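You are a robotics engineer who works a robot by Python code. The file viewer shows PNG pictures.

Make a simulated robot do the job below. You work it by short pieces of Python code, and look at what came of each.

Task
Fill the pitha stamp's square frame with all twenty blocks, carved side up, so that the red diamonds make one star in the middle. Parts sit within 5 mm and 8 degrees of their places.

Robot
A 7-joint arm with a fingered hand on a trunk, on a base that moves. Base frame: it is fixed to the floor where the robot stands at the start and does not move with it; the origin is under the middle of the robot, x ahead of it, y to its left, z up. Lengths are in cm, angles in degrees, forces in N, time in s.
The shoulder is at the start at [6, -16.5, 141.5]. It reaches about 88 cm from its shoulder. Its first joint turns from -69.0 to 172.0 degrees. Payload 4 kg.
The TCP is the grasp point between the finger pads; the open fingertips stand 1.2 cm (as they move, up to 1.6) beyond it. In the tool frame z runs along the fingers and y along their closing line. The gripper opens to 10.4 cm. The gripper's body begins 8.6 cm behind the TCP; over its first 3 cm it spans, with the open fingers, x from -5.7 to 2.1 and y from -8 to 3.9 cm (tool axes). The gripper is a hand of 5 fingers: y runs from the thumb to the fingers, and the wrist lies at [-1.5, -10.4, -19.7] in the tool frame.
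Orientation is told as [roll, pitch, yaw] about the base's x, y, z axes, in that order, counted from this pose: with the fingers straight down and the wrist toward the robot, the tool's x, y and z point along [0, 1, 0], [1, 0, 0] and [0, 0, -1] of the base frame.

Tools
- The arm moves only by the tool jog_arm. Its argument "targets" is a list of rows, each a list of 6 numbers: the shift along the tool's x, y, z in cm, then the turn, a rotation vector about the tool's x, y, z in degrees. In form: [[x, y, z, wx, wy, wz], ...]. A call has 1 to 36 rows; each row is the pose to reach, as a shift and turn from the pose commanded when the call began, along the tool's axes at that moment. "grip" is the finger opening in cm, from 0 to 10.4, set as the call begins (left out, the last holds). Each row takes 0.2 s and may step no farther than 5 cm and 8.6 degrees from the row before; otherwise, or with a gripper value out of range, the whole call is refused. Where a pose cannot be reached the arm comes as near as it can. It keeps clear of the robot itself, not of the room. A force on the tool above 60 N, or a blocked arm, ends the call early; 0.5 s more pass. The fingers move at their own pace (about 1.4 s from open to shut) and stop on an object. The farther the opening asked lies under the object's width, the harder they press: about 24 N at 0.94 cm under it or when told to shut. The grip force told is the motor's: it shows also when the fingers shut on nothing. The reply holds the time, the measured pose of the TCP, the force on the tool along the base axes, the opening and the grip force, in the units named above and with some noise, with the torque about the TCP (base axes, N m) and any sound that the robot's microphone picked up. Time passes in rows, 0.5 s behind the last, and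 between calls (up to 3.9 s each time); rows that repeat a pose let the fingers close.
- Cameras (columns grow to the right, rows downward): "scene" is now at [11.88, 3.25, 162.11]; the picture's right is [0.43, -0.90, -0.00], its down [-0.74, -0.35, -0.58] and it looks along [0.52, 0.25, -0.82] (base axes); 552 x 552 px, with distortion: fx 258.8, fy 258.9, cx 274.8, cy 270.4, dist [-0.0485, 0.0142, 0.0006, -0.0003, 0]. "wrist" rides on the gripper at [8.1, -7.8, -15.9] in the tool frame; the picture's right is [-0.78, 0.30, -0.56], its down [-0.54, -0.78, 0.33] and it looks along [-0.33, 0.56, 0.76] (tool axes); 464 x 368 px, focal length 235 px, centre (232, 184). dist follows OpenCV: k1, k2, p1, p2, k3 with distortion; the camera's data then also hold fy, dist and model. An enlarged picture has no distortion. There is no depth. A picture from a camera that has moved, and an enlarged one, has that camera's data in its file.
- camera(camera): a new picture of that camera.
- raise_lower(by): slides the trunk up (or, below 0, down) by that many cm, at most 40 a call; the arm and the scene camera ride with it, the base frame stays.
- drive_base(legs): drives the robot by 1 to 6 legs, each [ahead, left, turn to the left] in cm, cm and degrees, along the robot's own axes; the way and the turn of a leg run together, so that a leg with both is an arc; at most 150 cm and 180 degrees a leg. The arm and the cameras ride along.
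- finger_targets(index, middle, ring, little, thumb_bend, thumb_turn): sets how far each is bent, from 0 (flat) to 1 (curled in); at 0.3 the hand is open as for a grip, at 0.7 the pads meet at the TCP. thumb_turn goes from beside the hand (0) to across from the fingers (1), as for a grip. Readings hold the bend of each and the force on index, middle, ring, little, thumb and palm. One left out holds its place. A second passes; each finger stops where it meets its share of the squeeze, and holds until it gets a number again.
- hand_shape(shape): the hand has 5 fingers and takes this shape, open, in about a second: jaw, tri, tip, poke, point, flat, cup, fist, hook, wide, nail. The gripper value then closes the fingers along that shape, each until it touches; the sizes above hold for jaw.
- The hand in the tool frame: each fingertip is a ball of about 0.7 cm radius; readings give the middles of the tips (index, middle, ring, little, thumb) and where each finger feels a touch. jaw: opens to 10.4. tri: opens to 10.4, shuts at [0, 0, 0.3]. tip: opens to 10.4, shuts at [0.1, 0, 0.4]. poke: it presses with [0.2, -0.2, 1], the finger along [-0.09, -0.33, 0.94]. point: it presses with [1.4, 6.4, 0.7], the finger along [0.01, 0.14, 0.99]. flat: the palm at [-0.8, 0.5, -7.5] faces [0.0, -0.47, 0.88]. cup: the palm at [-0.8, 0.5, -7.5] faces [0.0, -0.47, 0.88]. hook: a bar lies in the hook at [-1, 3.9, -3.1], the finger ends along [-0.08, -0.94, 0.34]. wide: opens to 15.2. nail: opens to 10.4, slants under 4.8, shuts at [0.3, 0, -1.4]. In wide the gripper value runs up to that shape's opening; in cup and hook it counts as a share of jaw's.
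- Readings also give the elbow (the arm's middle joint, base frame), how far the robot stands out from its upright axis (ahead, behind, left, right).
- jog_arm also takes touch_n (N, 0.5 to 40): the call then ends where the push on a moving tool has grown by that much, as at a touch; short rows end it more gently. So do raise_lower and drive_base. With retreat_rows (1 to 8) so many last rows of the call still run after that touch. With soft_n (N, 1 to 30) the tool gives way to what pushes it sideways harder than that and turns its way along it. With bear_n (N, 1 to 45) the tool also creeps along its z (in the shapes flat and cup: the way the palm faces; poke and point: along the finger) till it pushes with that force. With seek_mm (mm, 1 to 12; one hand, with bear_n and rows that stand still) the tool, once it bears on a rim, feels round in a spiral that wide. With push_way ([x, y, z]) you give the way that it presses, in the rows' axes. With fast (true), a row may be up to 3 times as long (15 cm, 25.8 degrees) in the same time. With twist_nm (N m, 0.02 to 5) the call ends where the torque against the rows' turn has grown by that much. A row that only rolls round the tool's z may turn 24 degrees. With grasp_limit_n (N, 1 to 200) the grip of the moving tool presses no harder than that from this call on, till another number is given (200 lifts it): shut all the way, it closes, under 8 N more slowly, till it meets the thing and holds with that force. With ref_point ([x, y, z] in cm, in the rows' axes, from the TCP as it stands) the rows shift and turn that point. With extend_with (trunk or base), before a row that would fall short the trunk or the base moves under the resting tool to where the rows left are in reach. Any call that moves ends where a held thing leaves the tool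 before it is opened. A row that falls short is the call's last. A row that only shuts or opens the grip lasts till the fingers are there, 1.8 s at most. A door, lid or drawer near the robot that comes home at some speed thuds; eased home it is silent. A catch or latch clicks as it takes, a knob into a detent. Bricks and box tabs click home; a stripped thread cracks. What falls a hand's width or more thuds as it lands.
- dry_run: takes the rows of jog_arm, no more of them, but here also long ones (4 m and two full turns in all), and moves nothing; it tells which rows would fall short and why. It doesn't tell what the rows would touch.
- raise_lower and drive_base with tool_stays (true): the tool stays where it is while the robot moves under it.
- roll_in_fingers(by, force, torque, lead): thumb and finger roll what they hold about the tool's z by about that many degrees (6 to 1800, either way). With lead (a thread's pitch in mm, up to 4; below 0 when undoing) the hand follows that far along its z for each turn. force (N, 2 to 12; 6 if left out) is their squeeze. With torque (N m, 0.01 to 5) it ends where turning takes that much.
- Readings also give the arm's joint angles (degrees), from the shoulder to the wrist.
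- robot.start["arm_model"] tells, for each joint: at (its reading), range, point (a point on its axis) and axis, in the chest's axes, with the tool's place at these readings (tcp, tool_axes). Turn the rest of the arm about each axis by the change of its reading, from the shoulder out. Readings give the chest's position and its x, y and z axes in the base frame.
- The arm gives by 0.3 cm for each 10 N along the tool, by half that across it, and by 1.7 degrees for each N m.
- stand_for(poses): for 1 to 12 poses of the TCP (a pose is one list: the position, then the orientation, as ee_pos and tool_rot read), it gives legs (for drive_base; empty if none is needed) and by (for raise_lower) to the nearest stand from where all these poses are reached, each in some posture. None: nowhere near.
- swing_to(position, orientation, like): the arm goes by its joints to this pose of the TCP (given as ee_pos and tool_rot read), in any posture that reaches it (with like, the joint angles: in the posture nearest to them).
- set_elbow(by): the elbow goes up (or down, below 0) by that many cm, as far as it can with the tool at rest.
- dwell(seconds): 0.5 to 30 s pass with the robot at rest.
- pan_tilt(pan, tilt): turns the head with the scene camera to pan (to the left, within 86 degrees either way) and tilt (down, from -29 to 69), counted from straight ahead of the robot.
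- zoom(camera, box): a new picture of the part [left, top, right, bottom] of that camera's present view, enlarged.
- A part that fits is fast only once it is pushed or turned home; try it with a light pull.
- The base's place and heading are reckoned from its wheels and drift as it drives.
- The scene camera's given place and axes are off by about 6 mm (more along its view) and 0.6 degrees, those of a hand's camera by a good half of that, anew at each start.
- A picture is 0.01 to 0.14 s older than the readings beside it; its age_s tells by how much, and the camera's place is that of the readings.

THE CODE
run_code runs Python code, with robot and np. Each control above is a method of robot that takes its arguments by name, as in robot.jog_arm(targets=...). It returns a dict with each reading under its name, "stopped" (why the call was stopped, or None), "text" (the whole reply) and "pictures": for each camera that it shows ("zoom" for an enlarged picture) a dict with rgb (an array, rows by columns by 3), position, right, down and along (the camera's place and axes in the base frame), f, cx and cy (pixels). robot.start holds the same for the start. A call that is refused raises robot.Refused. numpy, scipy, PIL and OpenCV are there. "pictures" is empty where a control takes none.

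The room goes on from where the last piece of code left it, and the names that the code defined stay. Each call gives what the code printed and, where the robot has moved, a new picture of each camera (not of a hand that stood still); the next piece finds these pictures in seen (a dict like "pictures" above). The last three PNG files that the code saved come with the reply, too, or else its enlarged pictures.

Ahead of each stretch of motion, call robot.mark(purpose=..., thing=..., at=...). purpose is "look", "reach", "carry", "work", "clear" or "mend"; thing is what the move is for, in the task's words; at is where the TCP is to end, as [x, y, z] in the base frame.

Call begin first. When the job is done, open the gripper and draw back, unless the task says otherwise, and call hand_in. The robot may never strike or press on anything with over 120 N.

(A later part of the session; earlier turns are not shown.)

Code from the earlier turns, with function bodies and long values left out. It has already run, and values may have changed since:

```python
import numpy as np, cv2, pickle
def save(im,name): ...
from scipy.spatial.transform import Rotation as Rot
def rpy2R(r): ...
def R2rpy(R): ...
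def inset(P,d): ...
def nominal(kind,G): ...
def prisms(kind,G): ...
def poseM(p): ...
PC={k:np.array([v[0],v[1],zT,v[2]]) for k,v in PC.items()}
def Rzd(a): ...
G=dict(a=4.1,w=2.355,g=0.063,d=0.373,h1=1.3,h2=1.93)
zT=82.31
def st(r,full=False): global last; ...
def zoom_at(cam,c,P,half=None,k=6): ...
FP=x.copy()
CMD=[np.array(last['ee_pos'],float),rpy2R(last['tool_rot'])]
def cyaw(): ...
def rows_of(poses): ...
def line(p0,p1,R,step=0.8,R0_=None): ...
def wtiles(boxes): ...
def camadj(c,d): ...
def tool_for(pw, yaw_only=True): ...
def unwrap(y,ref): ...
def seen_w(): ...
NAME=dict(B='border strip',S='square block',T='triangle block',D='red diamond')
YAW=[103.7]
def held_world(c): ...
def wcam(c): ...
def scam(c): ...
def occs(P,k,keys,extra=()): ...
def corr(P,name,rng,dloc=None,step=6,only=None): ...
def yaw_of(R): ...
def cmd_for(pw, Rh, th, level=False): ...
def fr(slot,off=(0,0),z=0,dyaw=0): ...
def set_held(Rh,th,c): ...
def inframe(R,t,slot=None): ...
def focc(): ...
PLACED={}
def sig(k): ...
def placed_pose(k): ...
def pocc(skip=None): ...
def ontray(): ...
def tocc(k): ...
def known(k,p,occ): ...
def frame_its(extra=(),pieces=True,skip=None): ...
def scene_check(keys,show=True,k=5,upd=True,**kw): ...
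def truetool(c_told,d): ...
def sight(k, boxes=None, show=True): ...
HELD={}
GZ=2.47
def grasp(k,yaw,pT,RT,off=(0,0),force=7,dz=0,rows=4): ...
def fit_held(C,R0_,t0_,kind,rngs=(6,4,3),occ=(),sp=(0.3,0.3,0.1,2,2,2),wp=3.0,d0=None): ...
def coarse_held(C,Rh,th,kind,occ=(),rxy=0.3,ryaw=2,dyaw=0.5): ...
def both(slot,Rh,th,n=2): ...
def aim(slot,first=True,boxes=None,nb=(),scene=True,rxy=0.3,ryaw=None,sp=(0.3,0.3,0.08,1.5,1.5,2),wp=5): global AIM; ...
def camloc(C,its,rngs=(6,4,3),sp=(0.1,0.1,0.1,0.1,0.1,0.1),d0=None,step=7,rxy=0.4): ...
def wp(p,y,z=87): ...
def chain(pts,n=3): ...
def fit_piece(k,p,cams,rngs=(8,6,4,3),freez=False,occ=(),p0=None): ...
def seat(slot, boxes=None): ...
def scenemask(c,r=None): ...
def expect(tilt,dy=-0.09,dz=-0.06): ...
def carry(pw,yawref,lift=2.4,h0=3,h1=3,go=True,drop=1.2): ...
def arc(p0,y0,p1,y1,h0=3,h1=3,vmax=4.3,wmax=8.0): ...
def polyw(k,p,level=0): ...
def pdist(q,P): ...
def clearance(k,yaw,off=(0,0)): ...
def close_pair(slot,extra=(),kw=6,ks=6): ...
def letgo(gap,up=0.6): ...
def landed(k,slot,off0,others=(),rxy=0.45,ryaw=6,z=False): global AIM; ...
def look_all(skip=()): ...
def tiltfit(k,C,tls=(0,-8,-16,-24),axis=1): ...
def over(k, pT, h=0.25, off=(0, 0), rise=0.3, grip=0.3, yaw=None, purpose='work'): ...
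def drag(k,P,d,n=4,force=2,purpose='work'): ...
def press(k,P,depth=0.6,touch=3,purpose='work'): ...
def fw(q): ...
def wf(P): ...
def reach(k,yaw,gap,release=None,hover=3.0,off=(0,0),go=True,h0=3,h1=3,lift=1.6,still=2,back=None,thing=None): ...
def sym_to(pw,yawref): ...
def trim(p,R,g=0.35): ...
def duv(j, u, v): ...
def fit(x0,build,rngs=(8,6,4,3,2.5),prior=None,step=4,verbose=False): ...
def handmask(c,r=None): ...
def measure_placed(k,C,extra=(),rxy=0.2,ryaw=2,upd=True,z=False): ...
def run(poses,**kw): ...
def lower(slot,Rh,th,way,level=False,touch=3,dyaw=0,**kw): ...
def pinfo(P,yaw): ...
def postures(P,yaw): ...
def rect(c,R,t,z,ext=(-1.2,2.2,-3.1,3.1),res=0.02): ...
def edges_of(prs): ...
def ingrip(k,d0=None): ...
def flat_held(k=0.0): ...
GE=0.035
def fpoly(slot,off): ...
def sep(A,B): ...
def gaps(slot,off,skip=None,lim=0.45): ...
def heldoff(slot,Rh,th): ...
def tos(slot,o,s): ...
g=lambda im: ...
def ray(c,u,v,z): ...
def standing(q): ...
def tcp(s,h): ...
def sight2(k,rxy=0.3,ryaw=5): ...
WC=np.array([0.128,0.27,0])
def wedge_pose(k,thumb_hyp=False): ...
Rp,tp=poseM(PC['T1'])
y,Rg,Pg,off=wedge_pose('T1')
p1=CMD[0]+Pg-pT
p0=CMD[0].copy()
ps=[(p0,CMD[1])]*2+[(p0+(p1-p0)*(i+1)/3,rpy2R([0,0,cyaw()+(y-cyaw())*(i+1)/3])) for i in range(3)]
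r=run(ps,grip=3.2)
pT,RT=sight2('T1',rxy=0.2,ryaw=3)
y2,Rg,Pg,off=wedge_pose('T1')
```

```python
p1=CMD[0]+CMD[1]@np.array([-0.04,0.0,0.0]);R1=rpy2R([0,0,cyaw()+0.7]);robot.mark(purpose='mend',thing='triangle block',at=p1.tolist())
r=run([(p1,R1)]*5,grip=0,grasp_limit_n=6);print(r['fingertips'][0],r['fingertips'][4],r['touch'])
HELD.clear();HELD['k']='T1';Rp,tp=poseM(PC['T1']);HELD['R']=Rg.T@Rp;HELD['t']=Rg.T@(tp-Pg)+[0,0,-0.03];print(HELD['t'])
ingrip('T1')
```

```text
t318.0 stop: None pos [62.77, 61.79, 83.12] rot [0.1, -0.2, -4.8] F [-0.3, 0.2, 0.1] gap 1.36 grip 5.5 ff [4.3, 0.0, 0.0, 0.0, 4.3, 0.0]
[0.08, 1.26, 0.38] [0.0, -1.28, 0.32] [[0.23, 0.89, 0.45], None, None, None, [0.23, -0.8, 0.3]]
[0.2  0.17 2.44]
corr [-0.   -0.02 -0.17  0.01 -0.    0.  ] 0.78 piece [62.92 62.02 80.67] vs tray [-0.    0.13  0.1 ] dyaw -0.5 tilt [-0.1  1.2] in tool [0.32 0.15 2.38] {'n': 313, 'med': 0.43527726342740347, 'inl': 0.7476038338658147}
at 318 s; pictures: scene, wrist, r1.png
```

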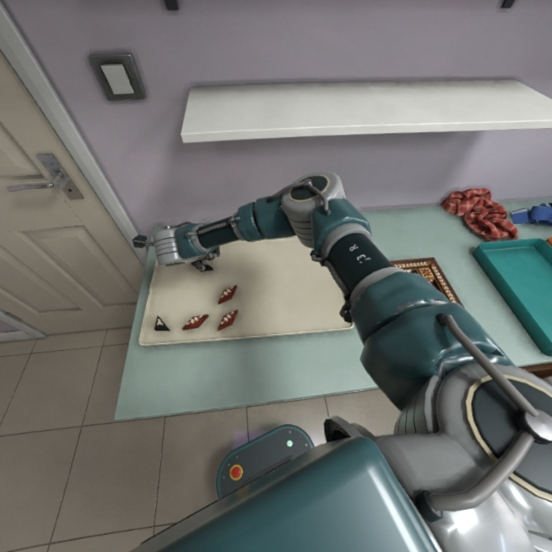

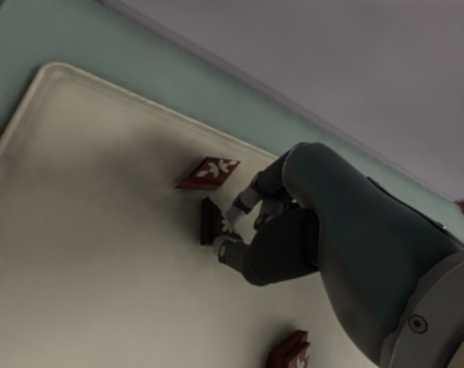

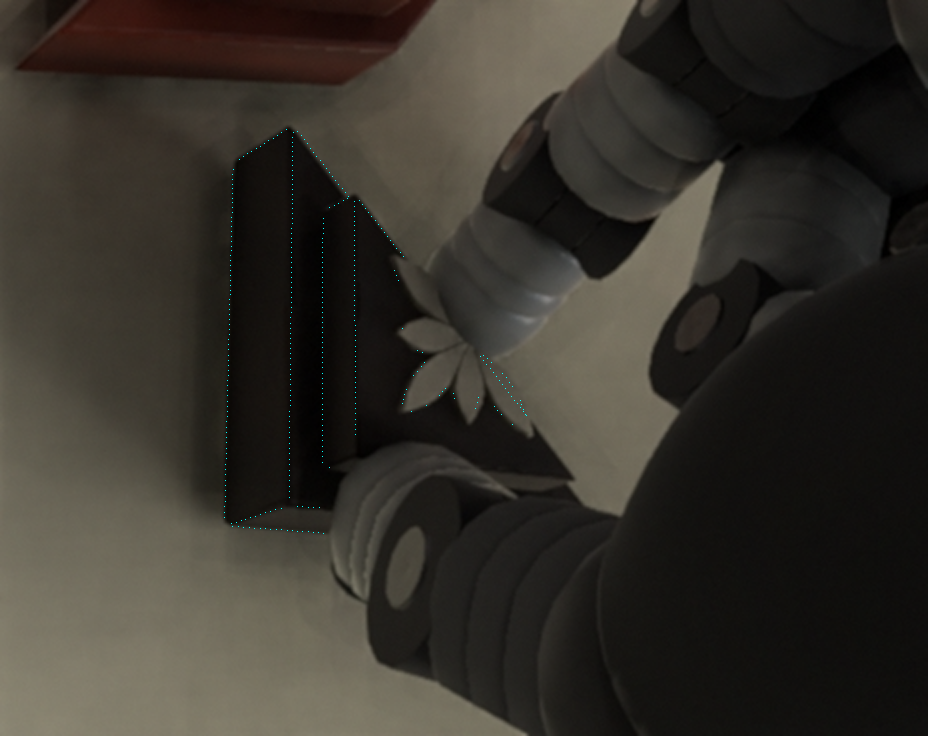

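```python
p0=CMD[0].copy();y0=cyaw();p1=np.array([63.8,34.0,p0[2]+1.0])
ps=line(p0,p0+[0,0,0.7],CMD[1],0.7)+arc(p0+[0,0,0.7],y0,p1,-25,0.3,0.0)
r=robot.dry_run(targets=rows_of(ps));print(len(ps),r['text'].split('\n')[0])
if 'every row' in r['text']:
    robot.mark(purpose='carry',thing='triangle block',at=p1.tolist());r=run(ps);YAW[0]=-25;print(r['fingertips'][0],r['fingertips'][4],r['touch'],r['joint angles'])
    if not r['stopped']:
        t0=HELD['t'].copy();R0h=HELD['R'].copy();ingrip('T1',d0=0);print('moved in hand',HELD['t']-t0,np.degrees(Rot.from_matrix(HELD['R']@R0h.T).as_rotvec()))
```

```text
12 every row is in reach
t320.9 stop: None pos [63.75, 33.89, 84.07] rot [-0.2, -0.3, -24.8] F [-0.3, 0.0, 0.8] gap 0.97 grip 5.6 ff [4.9, 0.0, 0.0, 0.0, 4.9, 0.0]
[0.02, 1.27, 0.36] [-0.01, -1.22, 0.25] [[0.23, 0.91, 0.38], None, None, None, [0.21, -0.7, 0.26]] [81.5, 54.2, -115.7, 109.4, 40.2, -82.9, 128.9]
corr [0. 0. 0. 0. 0. 0.] 0.00 piece [64.04 34.24 81.65] vs tray [  1.12 -27.66   1.08] dyaw -20.8 tilt [1.  1.6] in tool [0.36 0.15 2.36] {'n': 332, 'med': 0.39010589017209085, 'inl': 0.7680722891566265}
moved in hand [ 0.04  0.   -0.02] [ 0.42 -1.07  0.07]
at 321 s; pictures: scene, wrist, r1.png
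```

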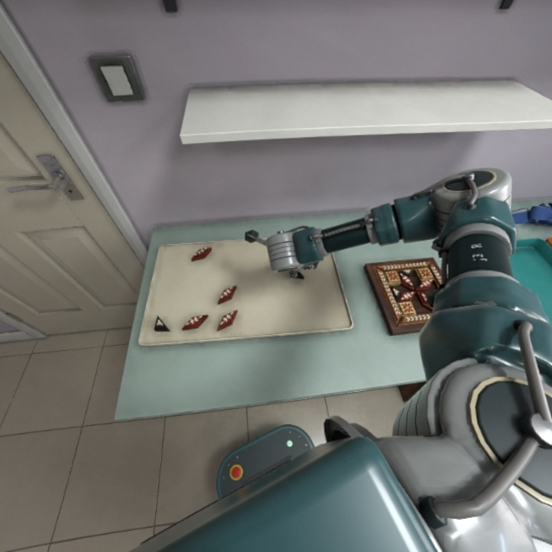

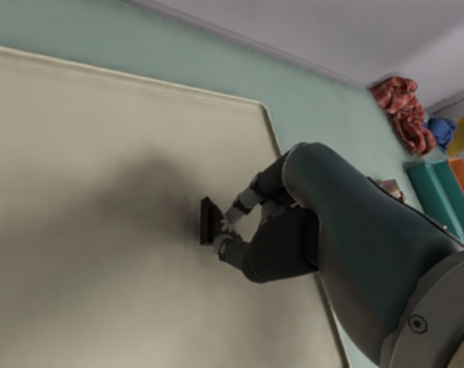

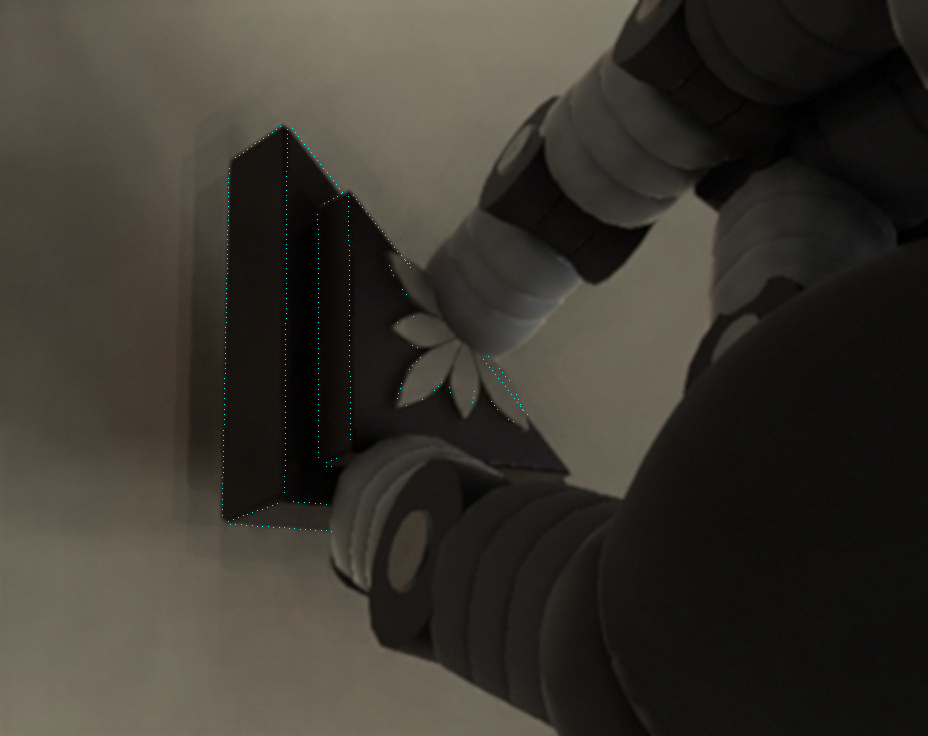

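```python
flat_held(0.6);HELD['t']+=[0.03,0,0.02]
ok=carry(fr('Tr',tos('Tr',0.0,0.02),2.3),-52,lift=1.4,h0=2.5,h1=2)
if ok:
    print(last['fingertips'][0],last['fingertips'][4]);Rh,th=aim('Tr',nb=['D5','S1','S2','B3','T3'],rxy=0.3,ryaw=6,sp=(0.3,0.3,0.08,3,3,3))
```

```text
20 rows every row is in reach [64.04 -6.58 85.9 ] [  0.6   -0.95 -52.09]
t326.0 stop: None pos [63.87, -6.67, 85.86] rot [0.7, -1.4, -52.1] F [-0.5, 0.2, 0.4] gap 1.09 grip 6.2 ff [5.2, 0.1, 0.0, 0.0, 5.2, 0.0]
q [77.0, 105.6, -113.0, 105.5, 37.6, -60.6, 111.8] elbow [32.81, -11.85, 124.42] touch [[0.35, 0.84, 0.45], None, None, None, [0.33, -0.79, 0.37]]
[0.05, 1.14, 0.37] [0.09, -1.24, 0.27]
corr [-0.19  0.    0.03 -0.   -0.06 -0.  ] inl 0.82 0.79 true-cmd [-0.13 -0.06 -0.  ] [ 0.14 -0.44  0.05]
held T1 off -0.050 0.050 z 2.286 yaw 1.40 tilt -1.3 -0.5 score 5.2 n 460 inl 0.76 shift in hand [ 0.09 -0.05  0.02] dyaw 1.3
D5 D6 off 0.189 -0.095 z 0.000 yaw 0.31 score 5.1 n 658 inl 0.82 
S1 Sfr off 0.091 -0.119 z 0.000 yaw 0.33 score 7.0 n 439 inl 0.90 
S2 Snr off -0.040 -0.107 z 0.000 yaw 0.06 score 7.7 n 300 inl 0.99 
B3 Br off 0.081 -0.043 z 0.000 yaw -0.05 score 6.2 n 440 inl 0.89 
T3 Tf off -0.038 0.102 z 0.000 yaw -0.05 score 7.0 n 206 inl 0.80
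at 326 s; pictures: scene, wrist, r1.png
```

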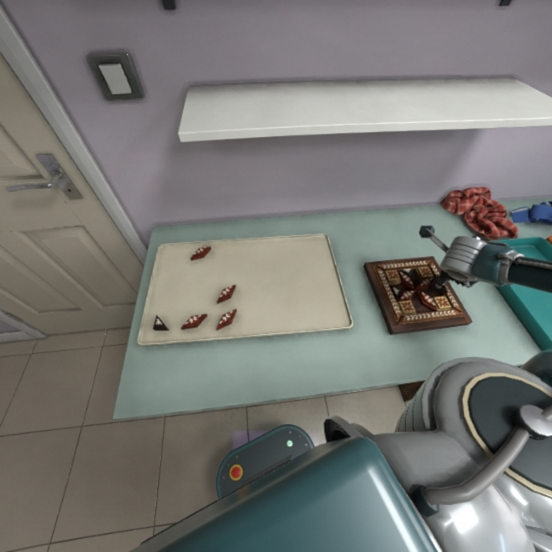

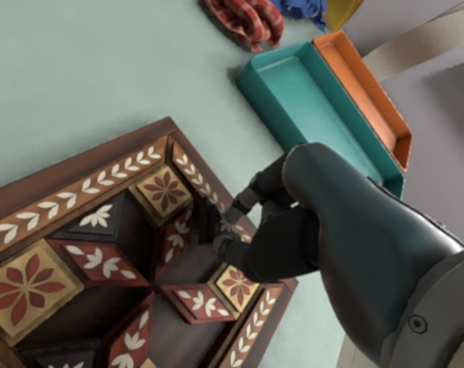

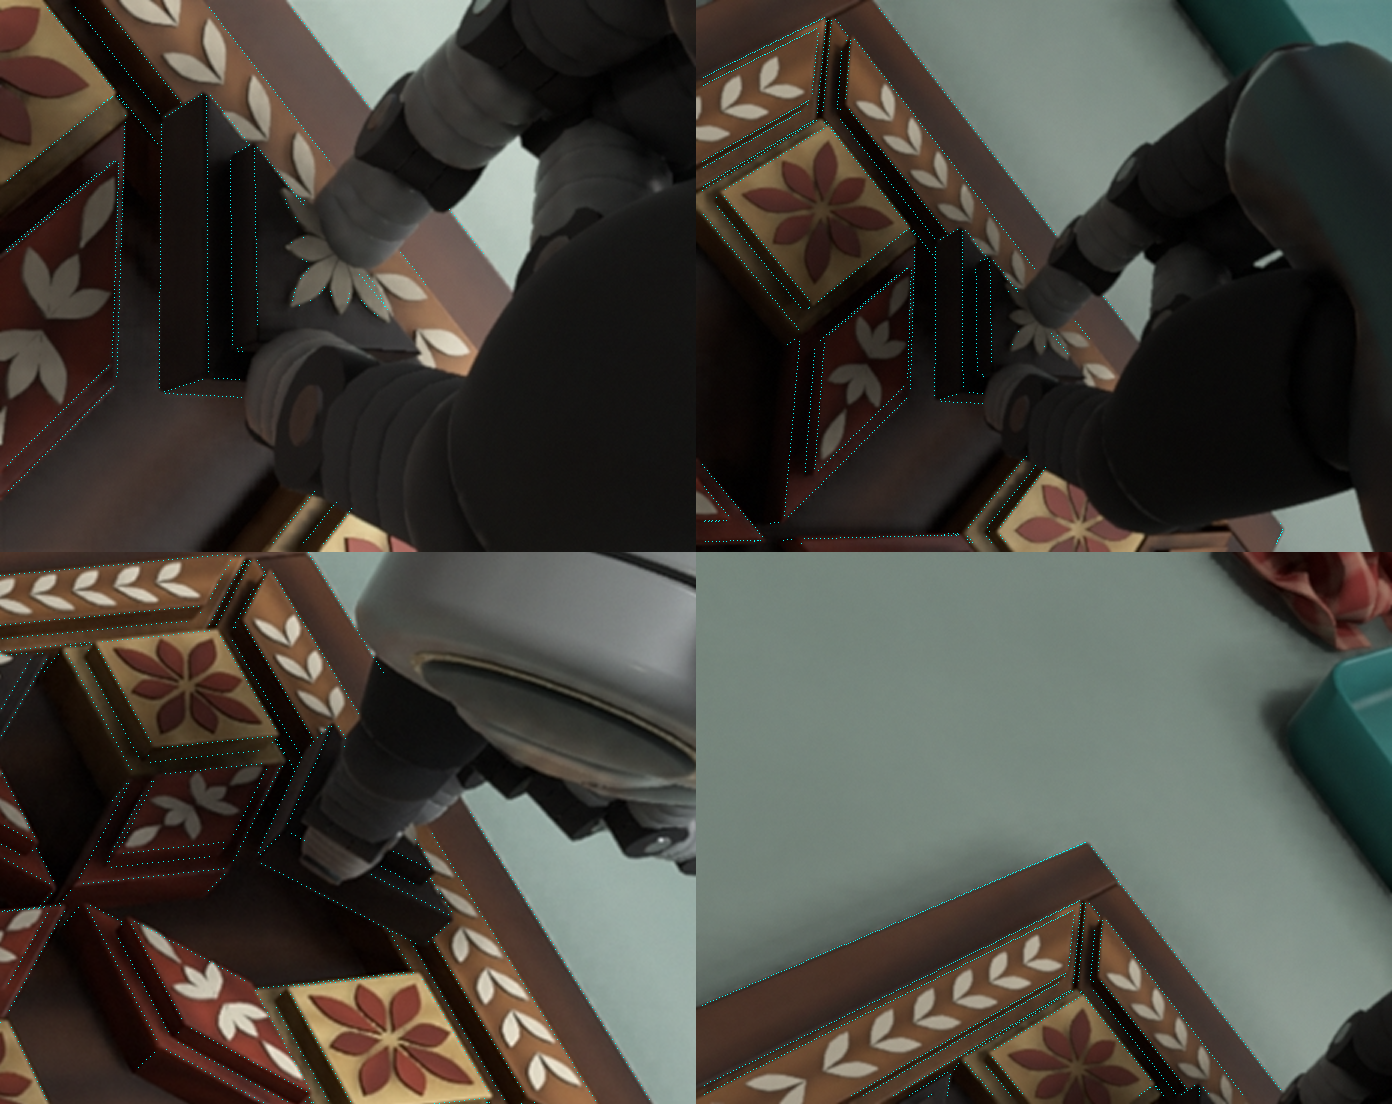

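```python
s_='Tr'
for o in [(0.0,0.0),(0.04,0.07),(0.08,0.14)]: print(o,gaps(s_,tos(s_,*o)))
way=[(tos(s_,o,s),z) for o,s,z in [(0.0,-0.02,1.95),(0.01,-0.02,1.6),(0.01,-0.02,1.25),(0.05,0.05,1.1),(0.09,0.12,1.0)]]
r=lower(s_,Rh,th,way,touch=3)
Rh,th=aim(s_,first=False,nb=['D5','S1','B3'],rxy=0.15,ryaw=3,sp=(0.2,0.2,0.05,3,3,3));print(gaps(s_,heldoff(s_,Rh,th)))
```

```text
(0.0, 0.0) {'Br': 0.11, 'Sfr': 0.222, 'Snr': 0.157, 'D6': 0.133}
(0.04, 0.07) {'Br': 0.07, 'Sfr': 0.152, 'Snr': 0.227, 'D6': 0.112}
(0.08, 0.14) {'Br': 0.03, 'Sfr': 0.082, 'Snr': 0.297, 'D6': 0.091}
t327.5 stop: None pos [64.27, -6.72, 84.76] rot [0.8, -1.0, -53.5] F [-0.3, 0.8, 0.6] gap 1.18 grip 5.7 ff [4.8, 0.0, 0.1, 0.0, 5.2, 0.0]
corr [-0.18 -0.07  0.03 -0.01 -0.02 -0.02] inl 0.86 0.80 true-cmd [-0.13 -0.05  0.06] [ 0.43  0.08 -0.02]
held T1 off 0.167 -0.020 z 1.050 yaw -0.74 tilt -1.5 -2.6 score 5.6 n 394 inl 0.83 shift in hand [ 0.04 -0.03  0.01] dyaw -0.7
D5 D6 off 0.184 -0.086 z 0.000 yaw 0.36 score 5.6 n 710 inl 0.75 
S1 Sfr off 0.090 -0.117 z 0.000 yaw 0.16 score 7.3 n 515 inl 0.87 
B3 Br off 0.085 -0.049 z 0.000 yaw -0.01 score 6.1 n 500 inl 0.86 
{'Br': 0.063, 'Sfr': 0.061, 'Snr': 0.312, 'D6': 0.015}
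at 327 s; pictures: scene, wrist, r1.png
```

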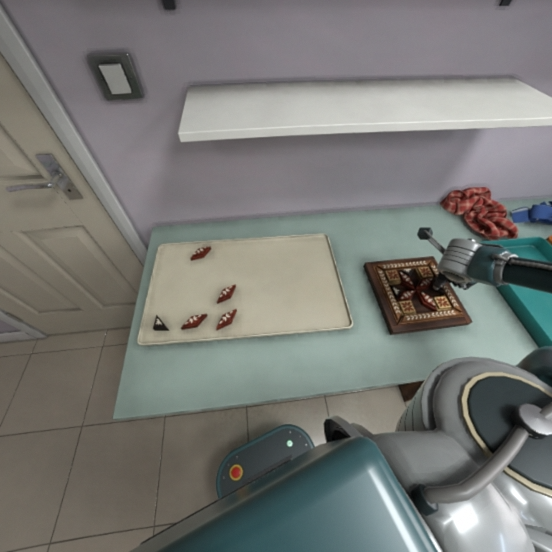

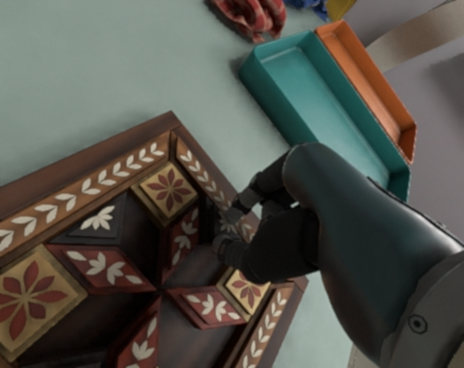

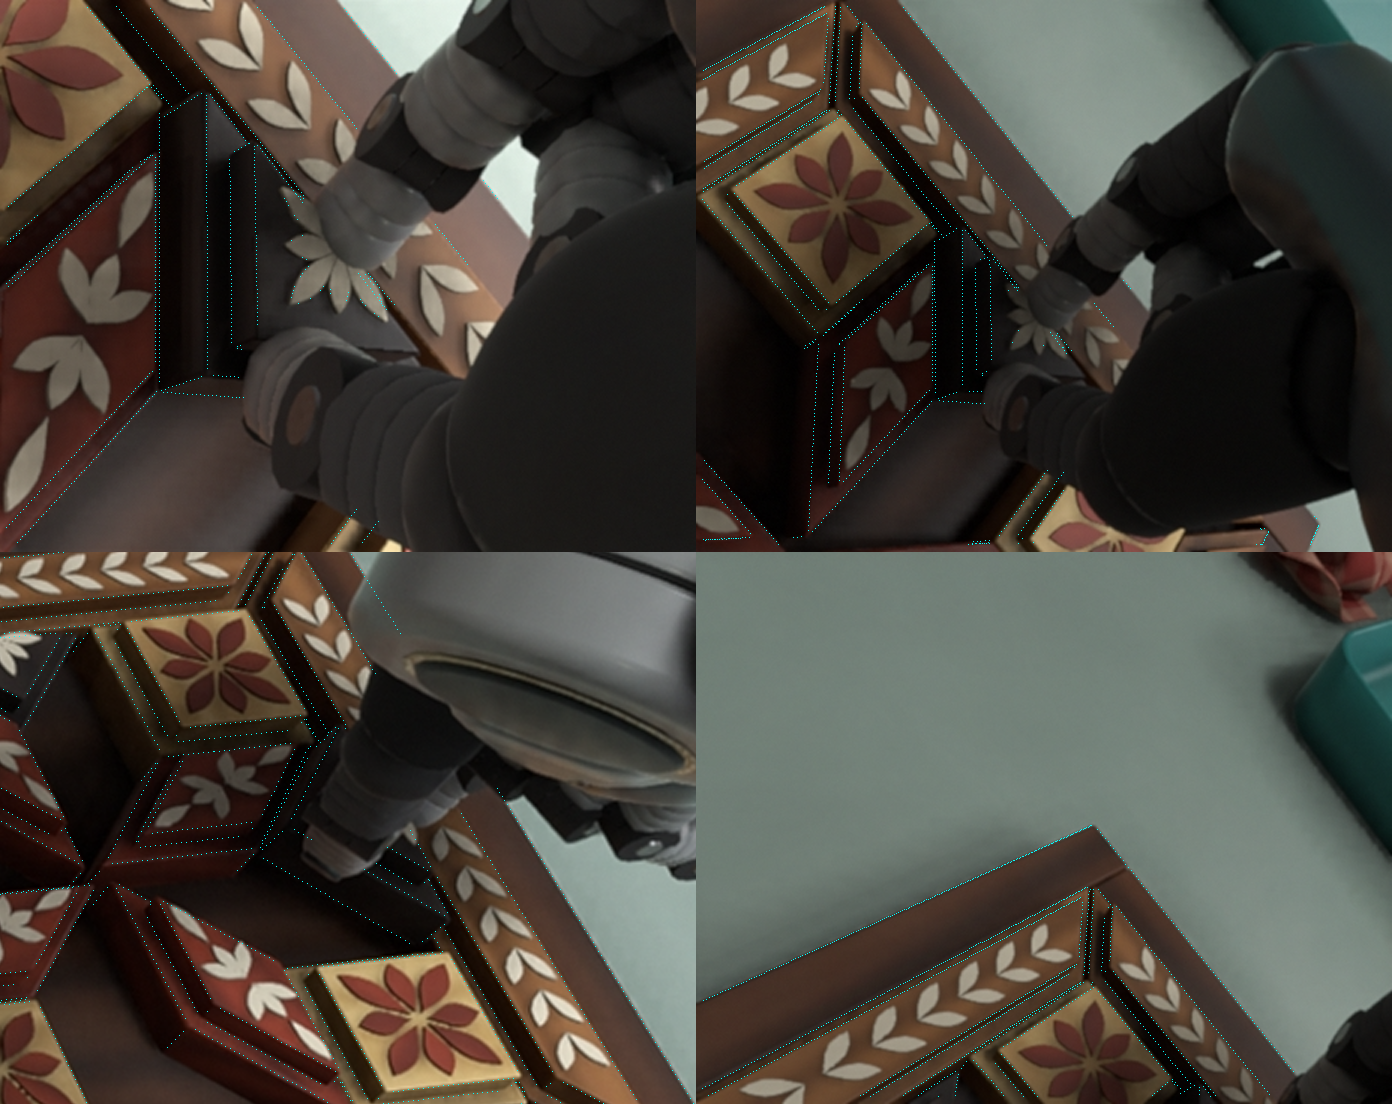

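```python
r=letgo(2.2,up=0.5)
pT,RT=landed('T1','Tr',(0.1,-0.02),others=['D5','S1','B3','T3'],z=True)
print(gaps('Tr',PLACED['T1']['off'],skip='T1'))
```

```text
t329.3 stop: None pos [64.24, -6.64, 85.23] rot [0.9, -1.0, -53.5] F [-0.3, -0.4, 0.9] gap 2.21 grip 0.1 ff [0.1, 0.0, 0.0, 0.0, 0.1, 0.0]
T1 Tr off -0.006 -0.091 z -0.042 yaw -0.14 score 5.5 n 330 inl 0.72 
D5 D6 off 0.188 -0.097 z 0.000 yaw 0.30 score 5.5 n 858 inl 0.76 
S1 Sfr off 0.092 -0.116 z 0.000 yaw 0.13 score 7.3 n 607 inl 0.87 
B3 Br off 0.097 -0.045 z 0.000 yaw -0.04 score 5.7 n 987 inl 0.84 
T3 Tf off -0.039 0.100 z 0.000 yaw 0.02 score 6.7 n 286 inl 0.77 
true-cmd [-0.16 -0.03  0.07] inl 0.85 0.80
{'Br': 0.019, 'Sfr': 0.225, 'Snr': 0.149, 'D6': 0.197}
at 329 s; pictures: scene, wrist, r1.png
```

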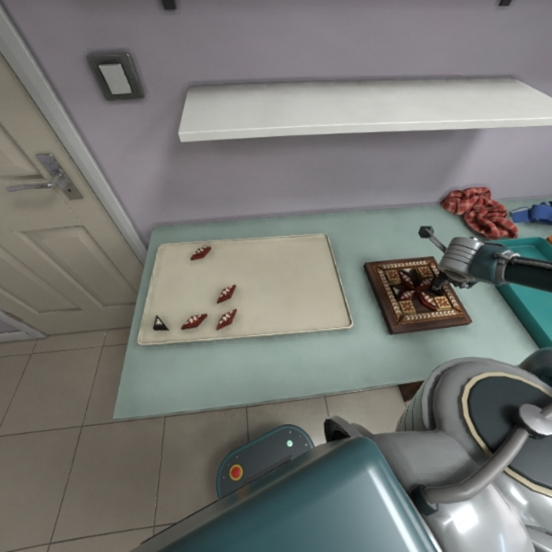

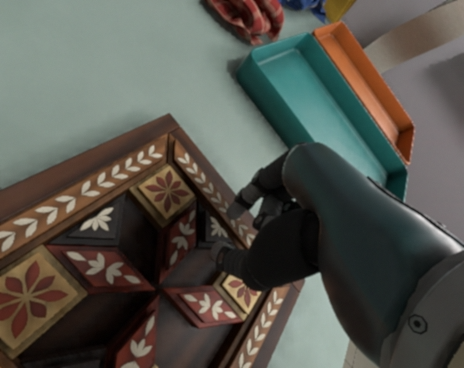

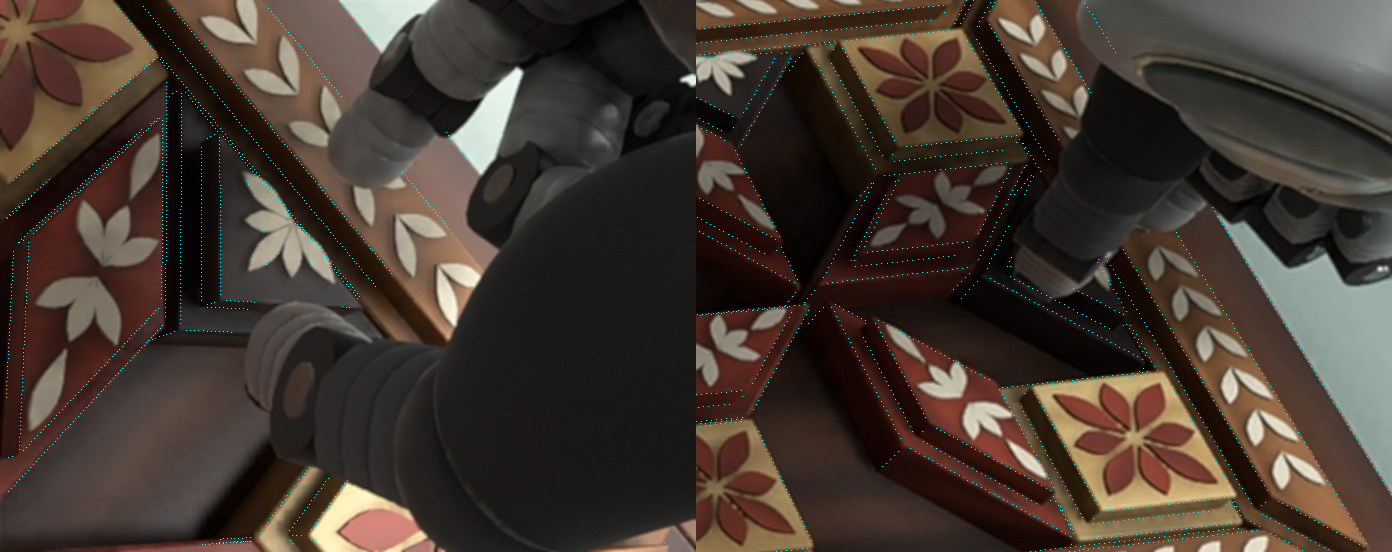

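```python
y=PC['D6'][3]+67.5
ok=reach('D6',y,3.2,off=(0,0.05),still=0,lift=1.2,thing='triangle block')
if ok:
    pT,RT,v,d=sight('D6');clearance('D6',y)
for j in (1,3,5,7):
    print(j,[(u,v_,gaps('D%d'%j,duv(j,u,v_),lim=0.36)) for u,v_ in [(0,-0.08)]])
```

```text
23 rows every row is in reach [54.46 52.63 86.04] 36.505522657704745
t330.2 stop: None pos [64.21, -6.82, 86.35] rot [0.2, -0.4, -53.6] F [-0.1, -0.5, 0.5] gap 2.21 grip 0.0 ff [0.0, 0.0, 0.0, 0.0, 0.0, 0.0]
t334.9 stop: None pos [54.42, 52.72, 86.19] rot [0.1, -0.2, 36.7] F [-0.1, -0.7, 0.4] gap 3.19 grip 0.0 ff [0.0, 0.0, 0.0, 0.0, 0.0, 0.0]
q [78.0, 42.2, -107.5, 113.0, 30.9, -63.7, 88.0] elbow [54.34, 16.05, 117.15]
corr [ 0.1   0.05  0.02  0.    0.01 -0.02] inl 0.70 D6 [ 54.43  52.59  80.57 -31.37] moved [ 0.01 -0.01  0.   -0.38] n 221 inl 0.68 true-cmd [0.06 0.02 0.08] [ 0.15 -0.02  0.08]
tip clearance {0: (8.26, 'D7'), 4: (3.51, 'D7')}
1 [(0, -0.08, {'Bl': 0.161, 'Sfl': 0.232, 'D4': 0.291, 'D2': 0.18, 'D0': 0.038, 'Tl': 0.048})]
3 [(0, -0.08, {'Bn': 0.169, 'Snl': 0.239, 'D4': 0.162, 'D2': 0.002, 'D6': 0.289})]
5 [(0, -0.08, {'Br': 0.163, 'Snr': 0.188, 'D4': 0.07, 'D0': 0.312, 'D6': 0.16, 'Tr': 0.068})]
7 [(0, -0.08, {'Bf': 0.15, 'Sfr': 0.262, 'D2': 0.352, 'D0': 0.17, 'D6': 0.06, 'Tf': 0.056})]
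at 335 s; pictures: scene, wrist, r1.png
```

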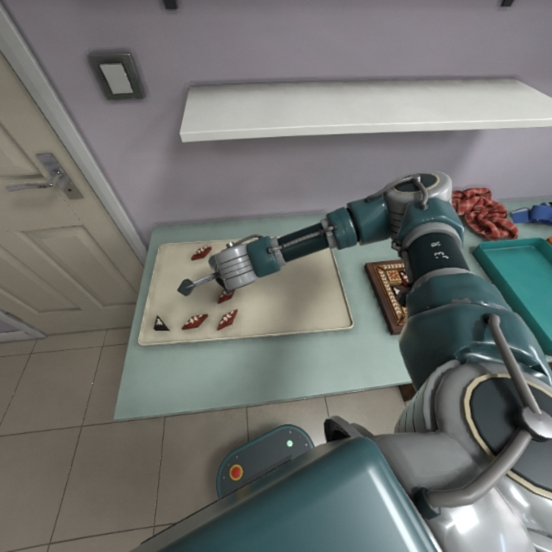

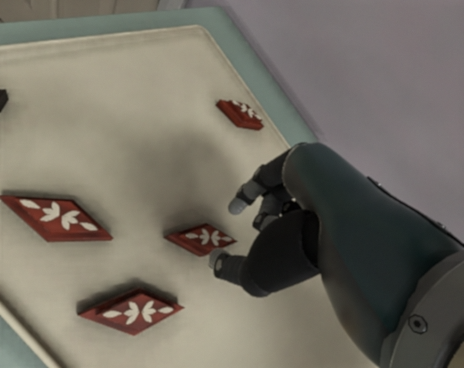

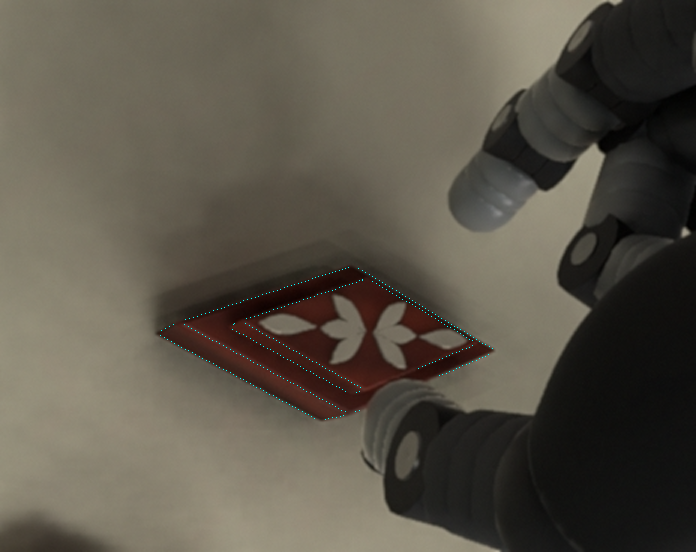

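```python
def nAw(j):
    a=np.array(duv(j,1,0))-np.array(duv(j,0,1));a/=np.linalg.norm(a);return Rzd(FP[3])@np.r_[a,0]
def dpose(j,u,v,z,tilt,yawnow,dyaw=0):
    pw=fr('D%d'%j,duv(j,u,v),z,dyaw);pw[3]+=180*np.round((yawnow-pw[3])/180)
    return Rot.from_rotvec(np.cross([0,0,1],nAw(j))*np.radians(tilt)).as_matrix()@Rzd(pw[3]),pw[:3]
def carry2(Rt,tt,yawref,lift=2.4,h0=3,h1=3,go=True,drop=1.2):
    R1=Rt@HELD['R'].T;p1=tt-R1@HELD['t'];y1=unwrap(R2rpy(R1)[2],yawref);p0=CMD[0].copy();y0=unwrap(cyaw(),YAW[0])
    if abs(y1-yawref)>20: print('bad yaw',y1);return False
    tl=Rot.from_matrix(rpy2R([0,0,y1]).T@R1).as_rotvec()
    A=arc(p0+[0,0,lift],y0,p1+[0,0,drop],y1,h0,h1*0.6);n=len(A)
    A=[(p,R@Rot.from_rotvec(tl*(i+1)/n).as_matrix()) for i,(p,R) in enumerate(A)]
    ps=line(p0,p0+[0,0,lift],rpy2R([0,0,y0]),0.8)+A+line(p1+[0,0,drop],p1,R1,0.6)
    r=robot.dry_run(targets=rows_of(ps+[(p1-[0,0,1.3],R1)]));ok='every row' in r['text'];print(len(ps),'rows',r['text'].split('\n')[0],p1,R2rpy(R1))
    if go and ok:
        robot.mark(purpose='carry',thing=NAME[HELD['k'][0]],at=p1.tolist());r=run(ps);YAW[0]=y1
        print('q',last['joint angles'],'elbow',last['elbow'],'touch',last.get('touch'));return not r['stopped']
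    return False
def dcarry(j,yawref,u=-0.15,v=-0.08,tilt=6,**kw):
    yp=yawref+unwrap(yaw_of(rpy2R([0,0,0])@HELD['R']),0);return carry2(*dpose(j,u,v,2.4,tilt,yp),yawref,**kw)
y=PC['D6'][3]+67.5;trim(pT,RT)
ok=grasp('D6',y,pT,RT,off=(0,0.05),force=7,dz=-0.02)
ingrip('D6')
dcarry(7,60,go=False)
```

```text
t336.0 stop: None pos [54.51, 52.56, 83.01] rot [-0.2, 0.1, 36.0] F [-0.4, -0.3, 0.0] gap 3.19 grip 0.0 ff [0.0, 0.1, 0.1, 0.0, 0.0, 0.0]
t337.7 stop: None pos [54.53, 52.6, 82.98] rot [-0.2, 0.1, 36.0] F [-0.5, -0.3, 0.2] gap 1.82 grip 7.1 ff [7.1, 0.0, 0.1, 0.0, 6.8, 0.1]
tips [0.02, 1.34, 0.4] [-0.93, -0.35, -5.44] [0.04, -1.64, 0.28] touch [[-0.01, 0.97, 0.43], None, None, None, [0.05, -1.16, 0.33]]
corr [ 0.2   0.02 -0.01 -0.   -0.   -0.03] 0.73 piece [54.46 52.59 80.56] vs tray [ 0.03  0.01 -0.  ] dyaw 0.2 tilt [0.3 1.8] in tool [ 0.03 -0.15  2.49] {'n': 281, 'med': 0.3453908337973179, 'inl': 0.8505338078291815}
27 rows every row is in reach [66.76 -0.73 86.1 ] [ 0.3   4.16 59.88]
at 338 s; pictures: scene, wrist, r1.png
```

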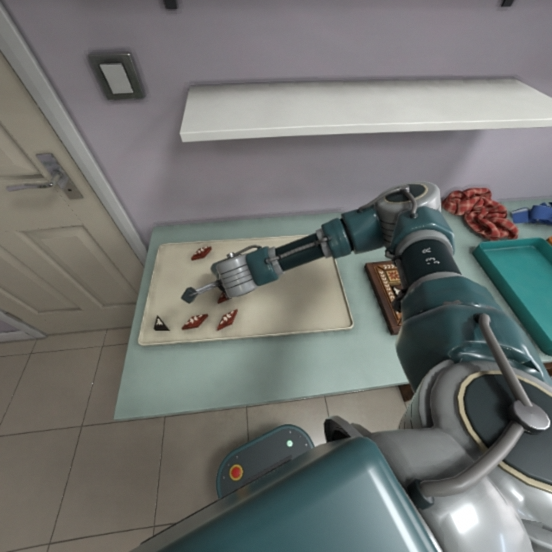

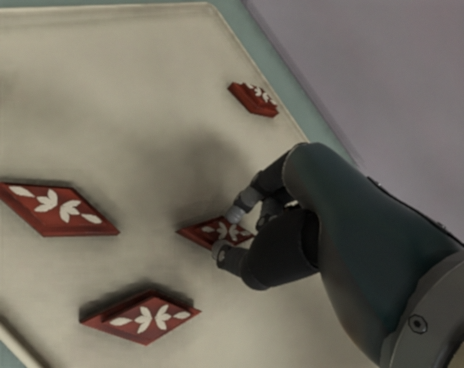

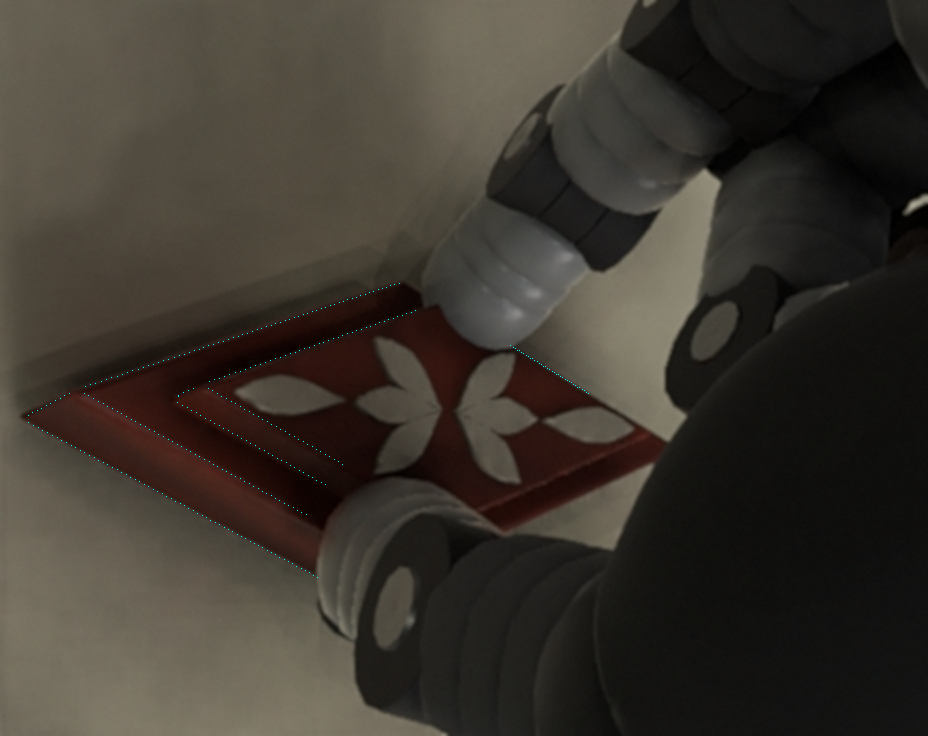

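```python
W=seen_w();v=wtiles([[172,180,288,272],[0,0,300,238],[0,130,300,368]]);CC,d,i=camloc([wcam(c) for c in v],[known(j,PC[j],()) for j in ['D7','D8','D3']],rngs=(7,4,3))
Wc=camadj(wcam(W),d);ims=[];MOTD={}
for k in ['D7','D8']:
    z=zoom_at('wrist',Wc,PC[k][:3]+[0,0,1],k=3);c=camadj(wcam(handmask(z)),d)
    x,i=fit_piece(k,PC[k],[c],rngs=(6,4,3));print(k,x-PC[k],i['inl'],c['position']-x[:3])
    im=rect(c,*poseM(x),G['h2']+0.05,ext=(-3.2,3.2,-1.6,1.6));MOTD[k]=im;ims.append(g(im))
save(cv2.resize(np.hstack(ims),None,fx=2.5,fy=2.5),'r1.png')
```

```text
D7 [0.   0.01 0.   0.2 ] 0.6834862385321101 [-3.26  4.37 18.23]
D8 [ 0.02 -0.03  0.    0.2 ] 0.7518248175182481 [-1.34 -3.96 18.23]
at 338 s; pictures: r1.png
```

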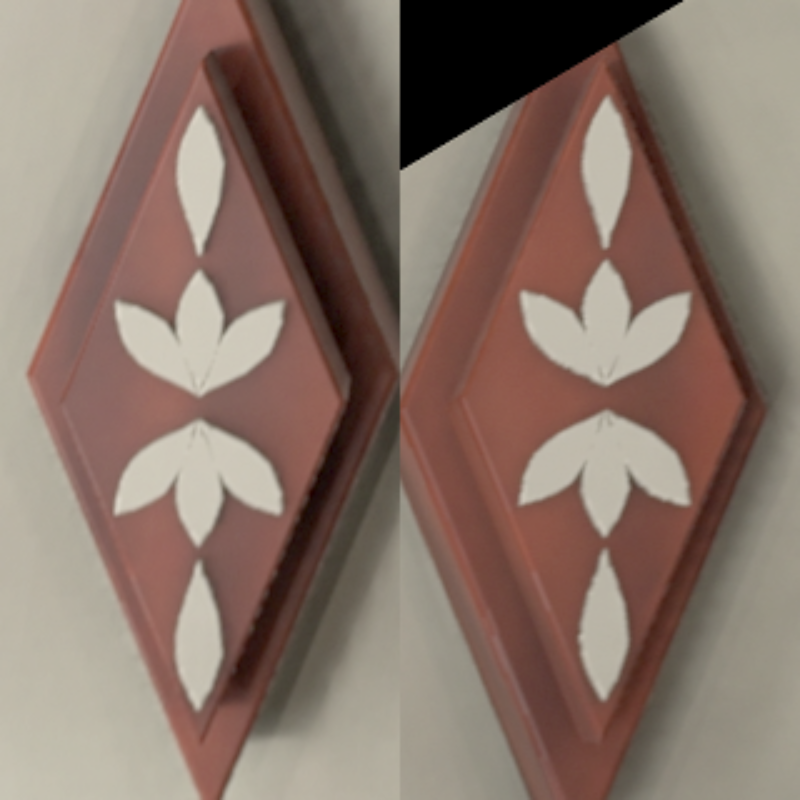

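```python
def dmask(im):
    gch=im[...,1].astype(float);s=cv2.GaussianBlur(gch,(0,0),1.0);hi=np.percentile(s[40:280,70:90],75);lo=np.median(s[155:165,45:65])
    bw=(s>0.5*(hi+lo)).astype(np.uint8);X,Y=np.meshgrid(np.arange(bw.shape[0])*0.02-3.2,np.arange(bw.shape[1])*0.02-1.6,indexing='ij')
    bw&=(np.abs(X)/2.9+np.abs(Y)/1.2<1);ij=np.argwhere(bw);c=ij.mean(0)
    M=np.float32([[4,0,320-4*c[1]-0.5],[0,4,640-4*c[0]-0.5]]);return cv2.warpAffine(bw.astype(np.float32),M,(640,1280)),c*0.02-[3.2,1.6]
a,c1=dmask(MOTD['D7']);b,c2=dmask(MOTD['D8']);print(c1,c2)
m=a+b;m=m+m[::-1]+m[:,::-1]+m[::-1,::-1];m=(cv2.GaussianBlur(m,(0,0),2)>4).astype(np.uint8)
cs_,_=cv2.findContours(m,cv2.RETR_EXTERNAL,cv2.CHAIN_APPROX_NONE);DSEG=[]
for cn in cs_:
    if len(cn)<100: continue
    pl=cv2.approxPolyDP(cn,3.5,True)[:,0,::-1].astype(float);pl=(pl-[639.5,319.5])*0.005
    DSEG+=[(pl[i],pl[(i+1)%len(pl)]) for i in range(len(pl)) if np.linalg.norm(pl[i]-pl[(i+1)%len(pl)])>0.15]
print(len(DSEG));_edT=edges_of
_dp=prisms('D',G)[0][0]
def edges_of(prs):
    E=_edT(prs)
    if len(prs)==2 and len(prs[0][0])==4 and np.allclose(prs[0][0],_dp):
        z=G['h2']+0.05;E=np.concatenate([E,np.array([(np.r_[a,z],np.r_[b,z]) for a,b in DSEG])])
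    return E
_hm3=handmask
def handmask(c,r=None):
    r=r or last
    if r['shape']=='tip' and r['grip_force']>2 and 1.0<r['finger_gap']<2.1 and c['f']>235.4*3.5:
        k=c['f']/235.4;P=np.array([(422,290),(440,250),(480,200),(490,170),(545,90),(620,30),(660,-100),(1400,-100),(1400,1100),(600,1100),(440,736),(365,690),(355,640),(318,600),(325,520),(370,470),(430,470),(505,522),(610,545),(640,470),(690,410),(665,380),(680,300),(745,255),(715,165),(655,215),(600,275),(540,330),(495,350),(440,325)],float)/8+[172,180]
        m=np.zeros(c['rgb'].shape[:2],np.uint8);cv2.fillPoly(m,[np.round((P-[232,184])*k+[c['cx'],c['cy']]).astype(np.int32)],1)
        n=int(2.6*k)*2+1;c['_mask']=cv2.dilate(m,cv2.getStructuringElement(cv2.MORPH_ELLIPSE,(n,n)))>0;return c
    return _hm3(c,r)
HELD['R']=rpy2R([0,0,y]).T@poseM(PC['D6'])[0];HELD['t']=np.array([0.03,-0.12,2.47]);ingrip('D6')
```

```text
[ 0.05 -0.02] [-0.03  0.03]
43
corr [ 0.19  0.02 -0.01 -0.   -0.   -0.03] 0.72 piece [54.45 52.59 80.59] vs tray [0.01 0.01 0.03] dyaw 0.3 tilt [-0.   1.7] in tool [ 0.04 -0.16  2.46] {'n': 390, 'med': 0.5130751812249619, 'inl': 0.6948717948717948}
at 338 s; pictures: r1.png
```

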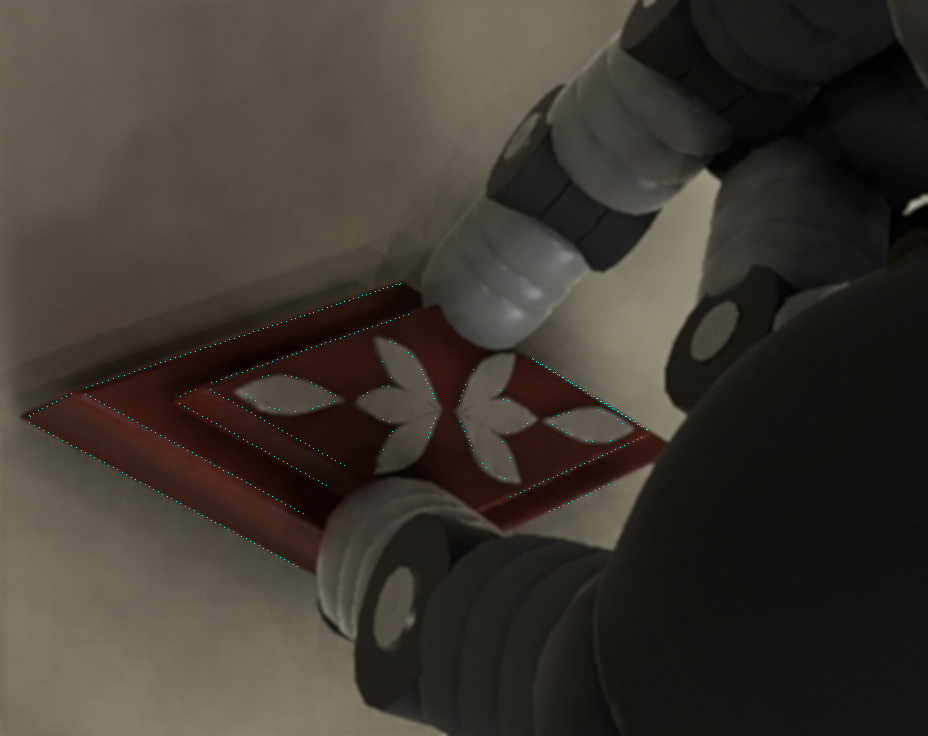

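```python
def duvof(j,Rh,th):
    o=heldoff('D%d'%j,Rh,th);u=np.dot(o[:2],duv(j,1,0));v=np.dot(o[:2],duv(j,0,1));n=nAw(j);tl=np.degrees(Rh[:,2]@n);tc=np.degrees(Rh[:,2]@np.cross([0,0,1],n))
    Pw=np.c_[inset(nominal('D',G),GE),np.zeros(4)]@Rh.T+th;o2=np.argsort(-(Pw-th)@n)
    print('u %.3f v %.3f nA %.3f yaw %.2f z %.2f tilt %.1f cross %.1f'%(u,v,(u-v)/2**.5,o[2],th[2]-FP[2],tl,tc),'corner z (lead,lead,trail,trail)',(Pw[o2,2]-FP[2]).round(2),gaps('D%d'%j,o,lim=0.3))
ok=dcarry(7,60)
if ok:
    Rh,th=aim('D7',nb=['T3','D5','D2','S1','B2'],rxy=0.3,ryaw=5,sp=(0.3,0.3,0.08,3,3,3));duvof(7,Rh,th)
```

```text
27 rows every row is in reach [66.77 -0.72 86.07] [-0.08  4.32 59.82]
t343.6 stop: None pos [66.68, -0.8, 86.14] rot [-0.2, 4.0, 59.5] F [-0.1, -0.3, -0.8] gap 1.84 grip 7.4 ff [6.4, 0.0, 0.1, 0.0, 6.4, 0.0]
q [97.4, 102.8, -124.4, 78.7, 129.0, -46.5, -72.2] elbow [34.31, -10.99, 121.24] touch [[-0.01, 1.04, 0.47], None, None, None, [0.05, -1.08, 0.28]]
corr [-0.02  0.01 -0.04 -0.02 -0.01 -0.04] inl 0.78 0.77 true-cmd [-0.11 -0.02  0.06] [-0.11 -0.2  -0.24]
held D6 off -0.346 0.153 z 2.488 yaw -0.01 tilt 5.5 3.1 score 6.8 n 542 inl 0.75 shift in hand [ 0.11 -0.03 -0.03] dyaw 0.2
T3 Tf off -0.005 0.136 z 0.000 yaw -0.18 score 5.0 n 232 inl 0.89 
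D5 D6 off 0.169 -0.053 z 0.000 yaw -0.09 score 6.3 n 716 inl 0.80 
D2 D0 off 0.089 0.200 z 0.000 yaw 0.23 score 7.2 n 854 inl 0.77 
S1 Sfr off 0.100 -0.123 z 0.000 yaw -0.15 score 5.3 n 162 inl 0.74 
B2 Bf off 0.041 0.017 z 0.000 yaw 0.05 score 5.8 n 442 inl 0.87 
u -0.346 v -0.153 nA -0.136 yaw -0.01 z 2.49 tilt 6.1 cross -1.7 corner z (lead,lead,trail,trail) [2.35 2.23 2.75 2.63] {'D4': 0.185, 'D2': 0.02, 'D0': 0.102, 'D6': -0.153, 'Tf': 0.291}
at 344 s; pictures: scene, wrist, r1.png
```

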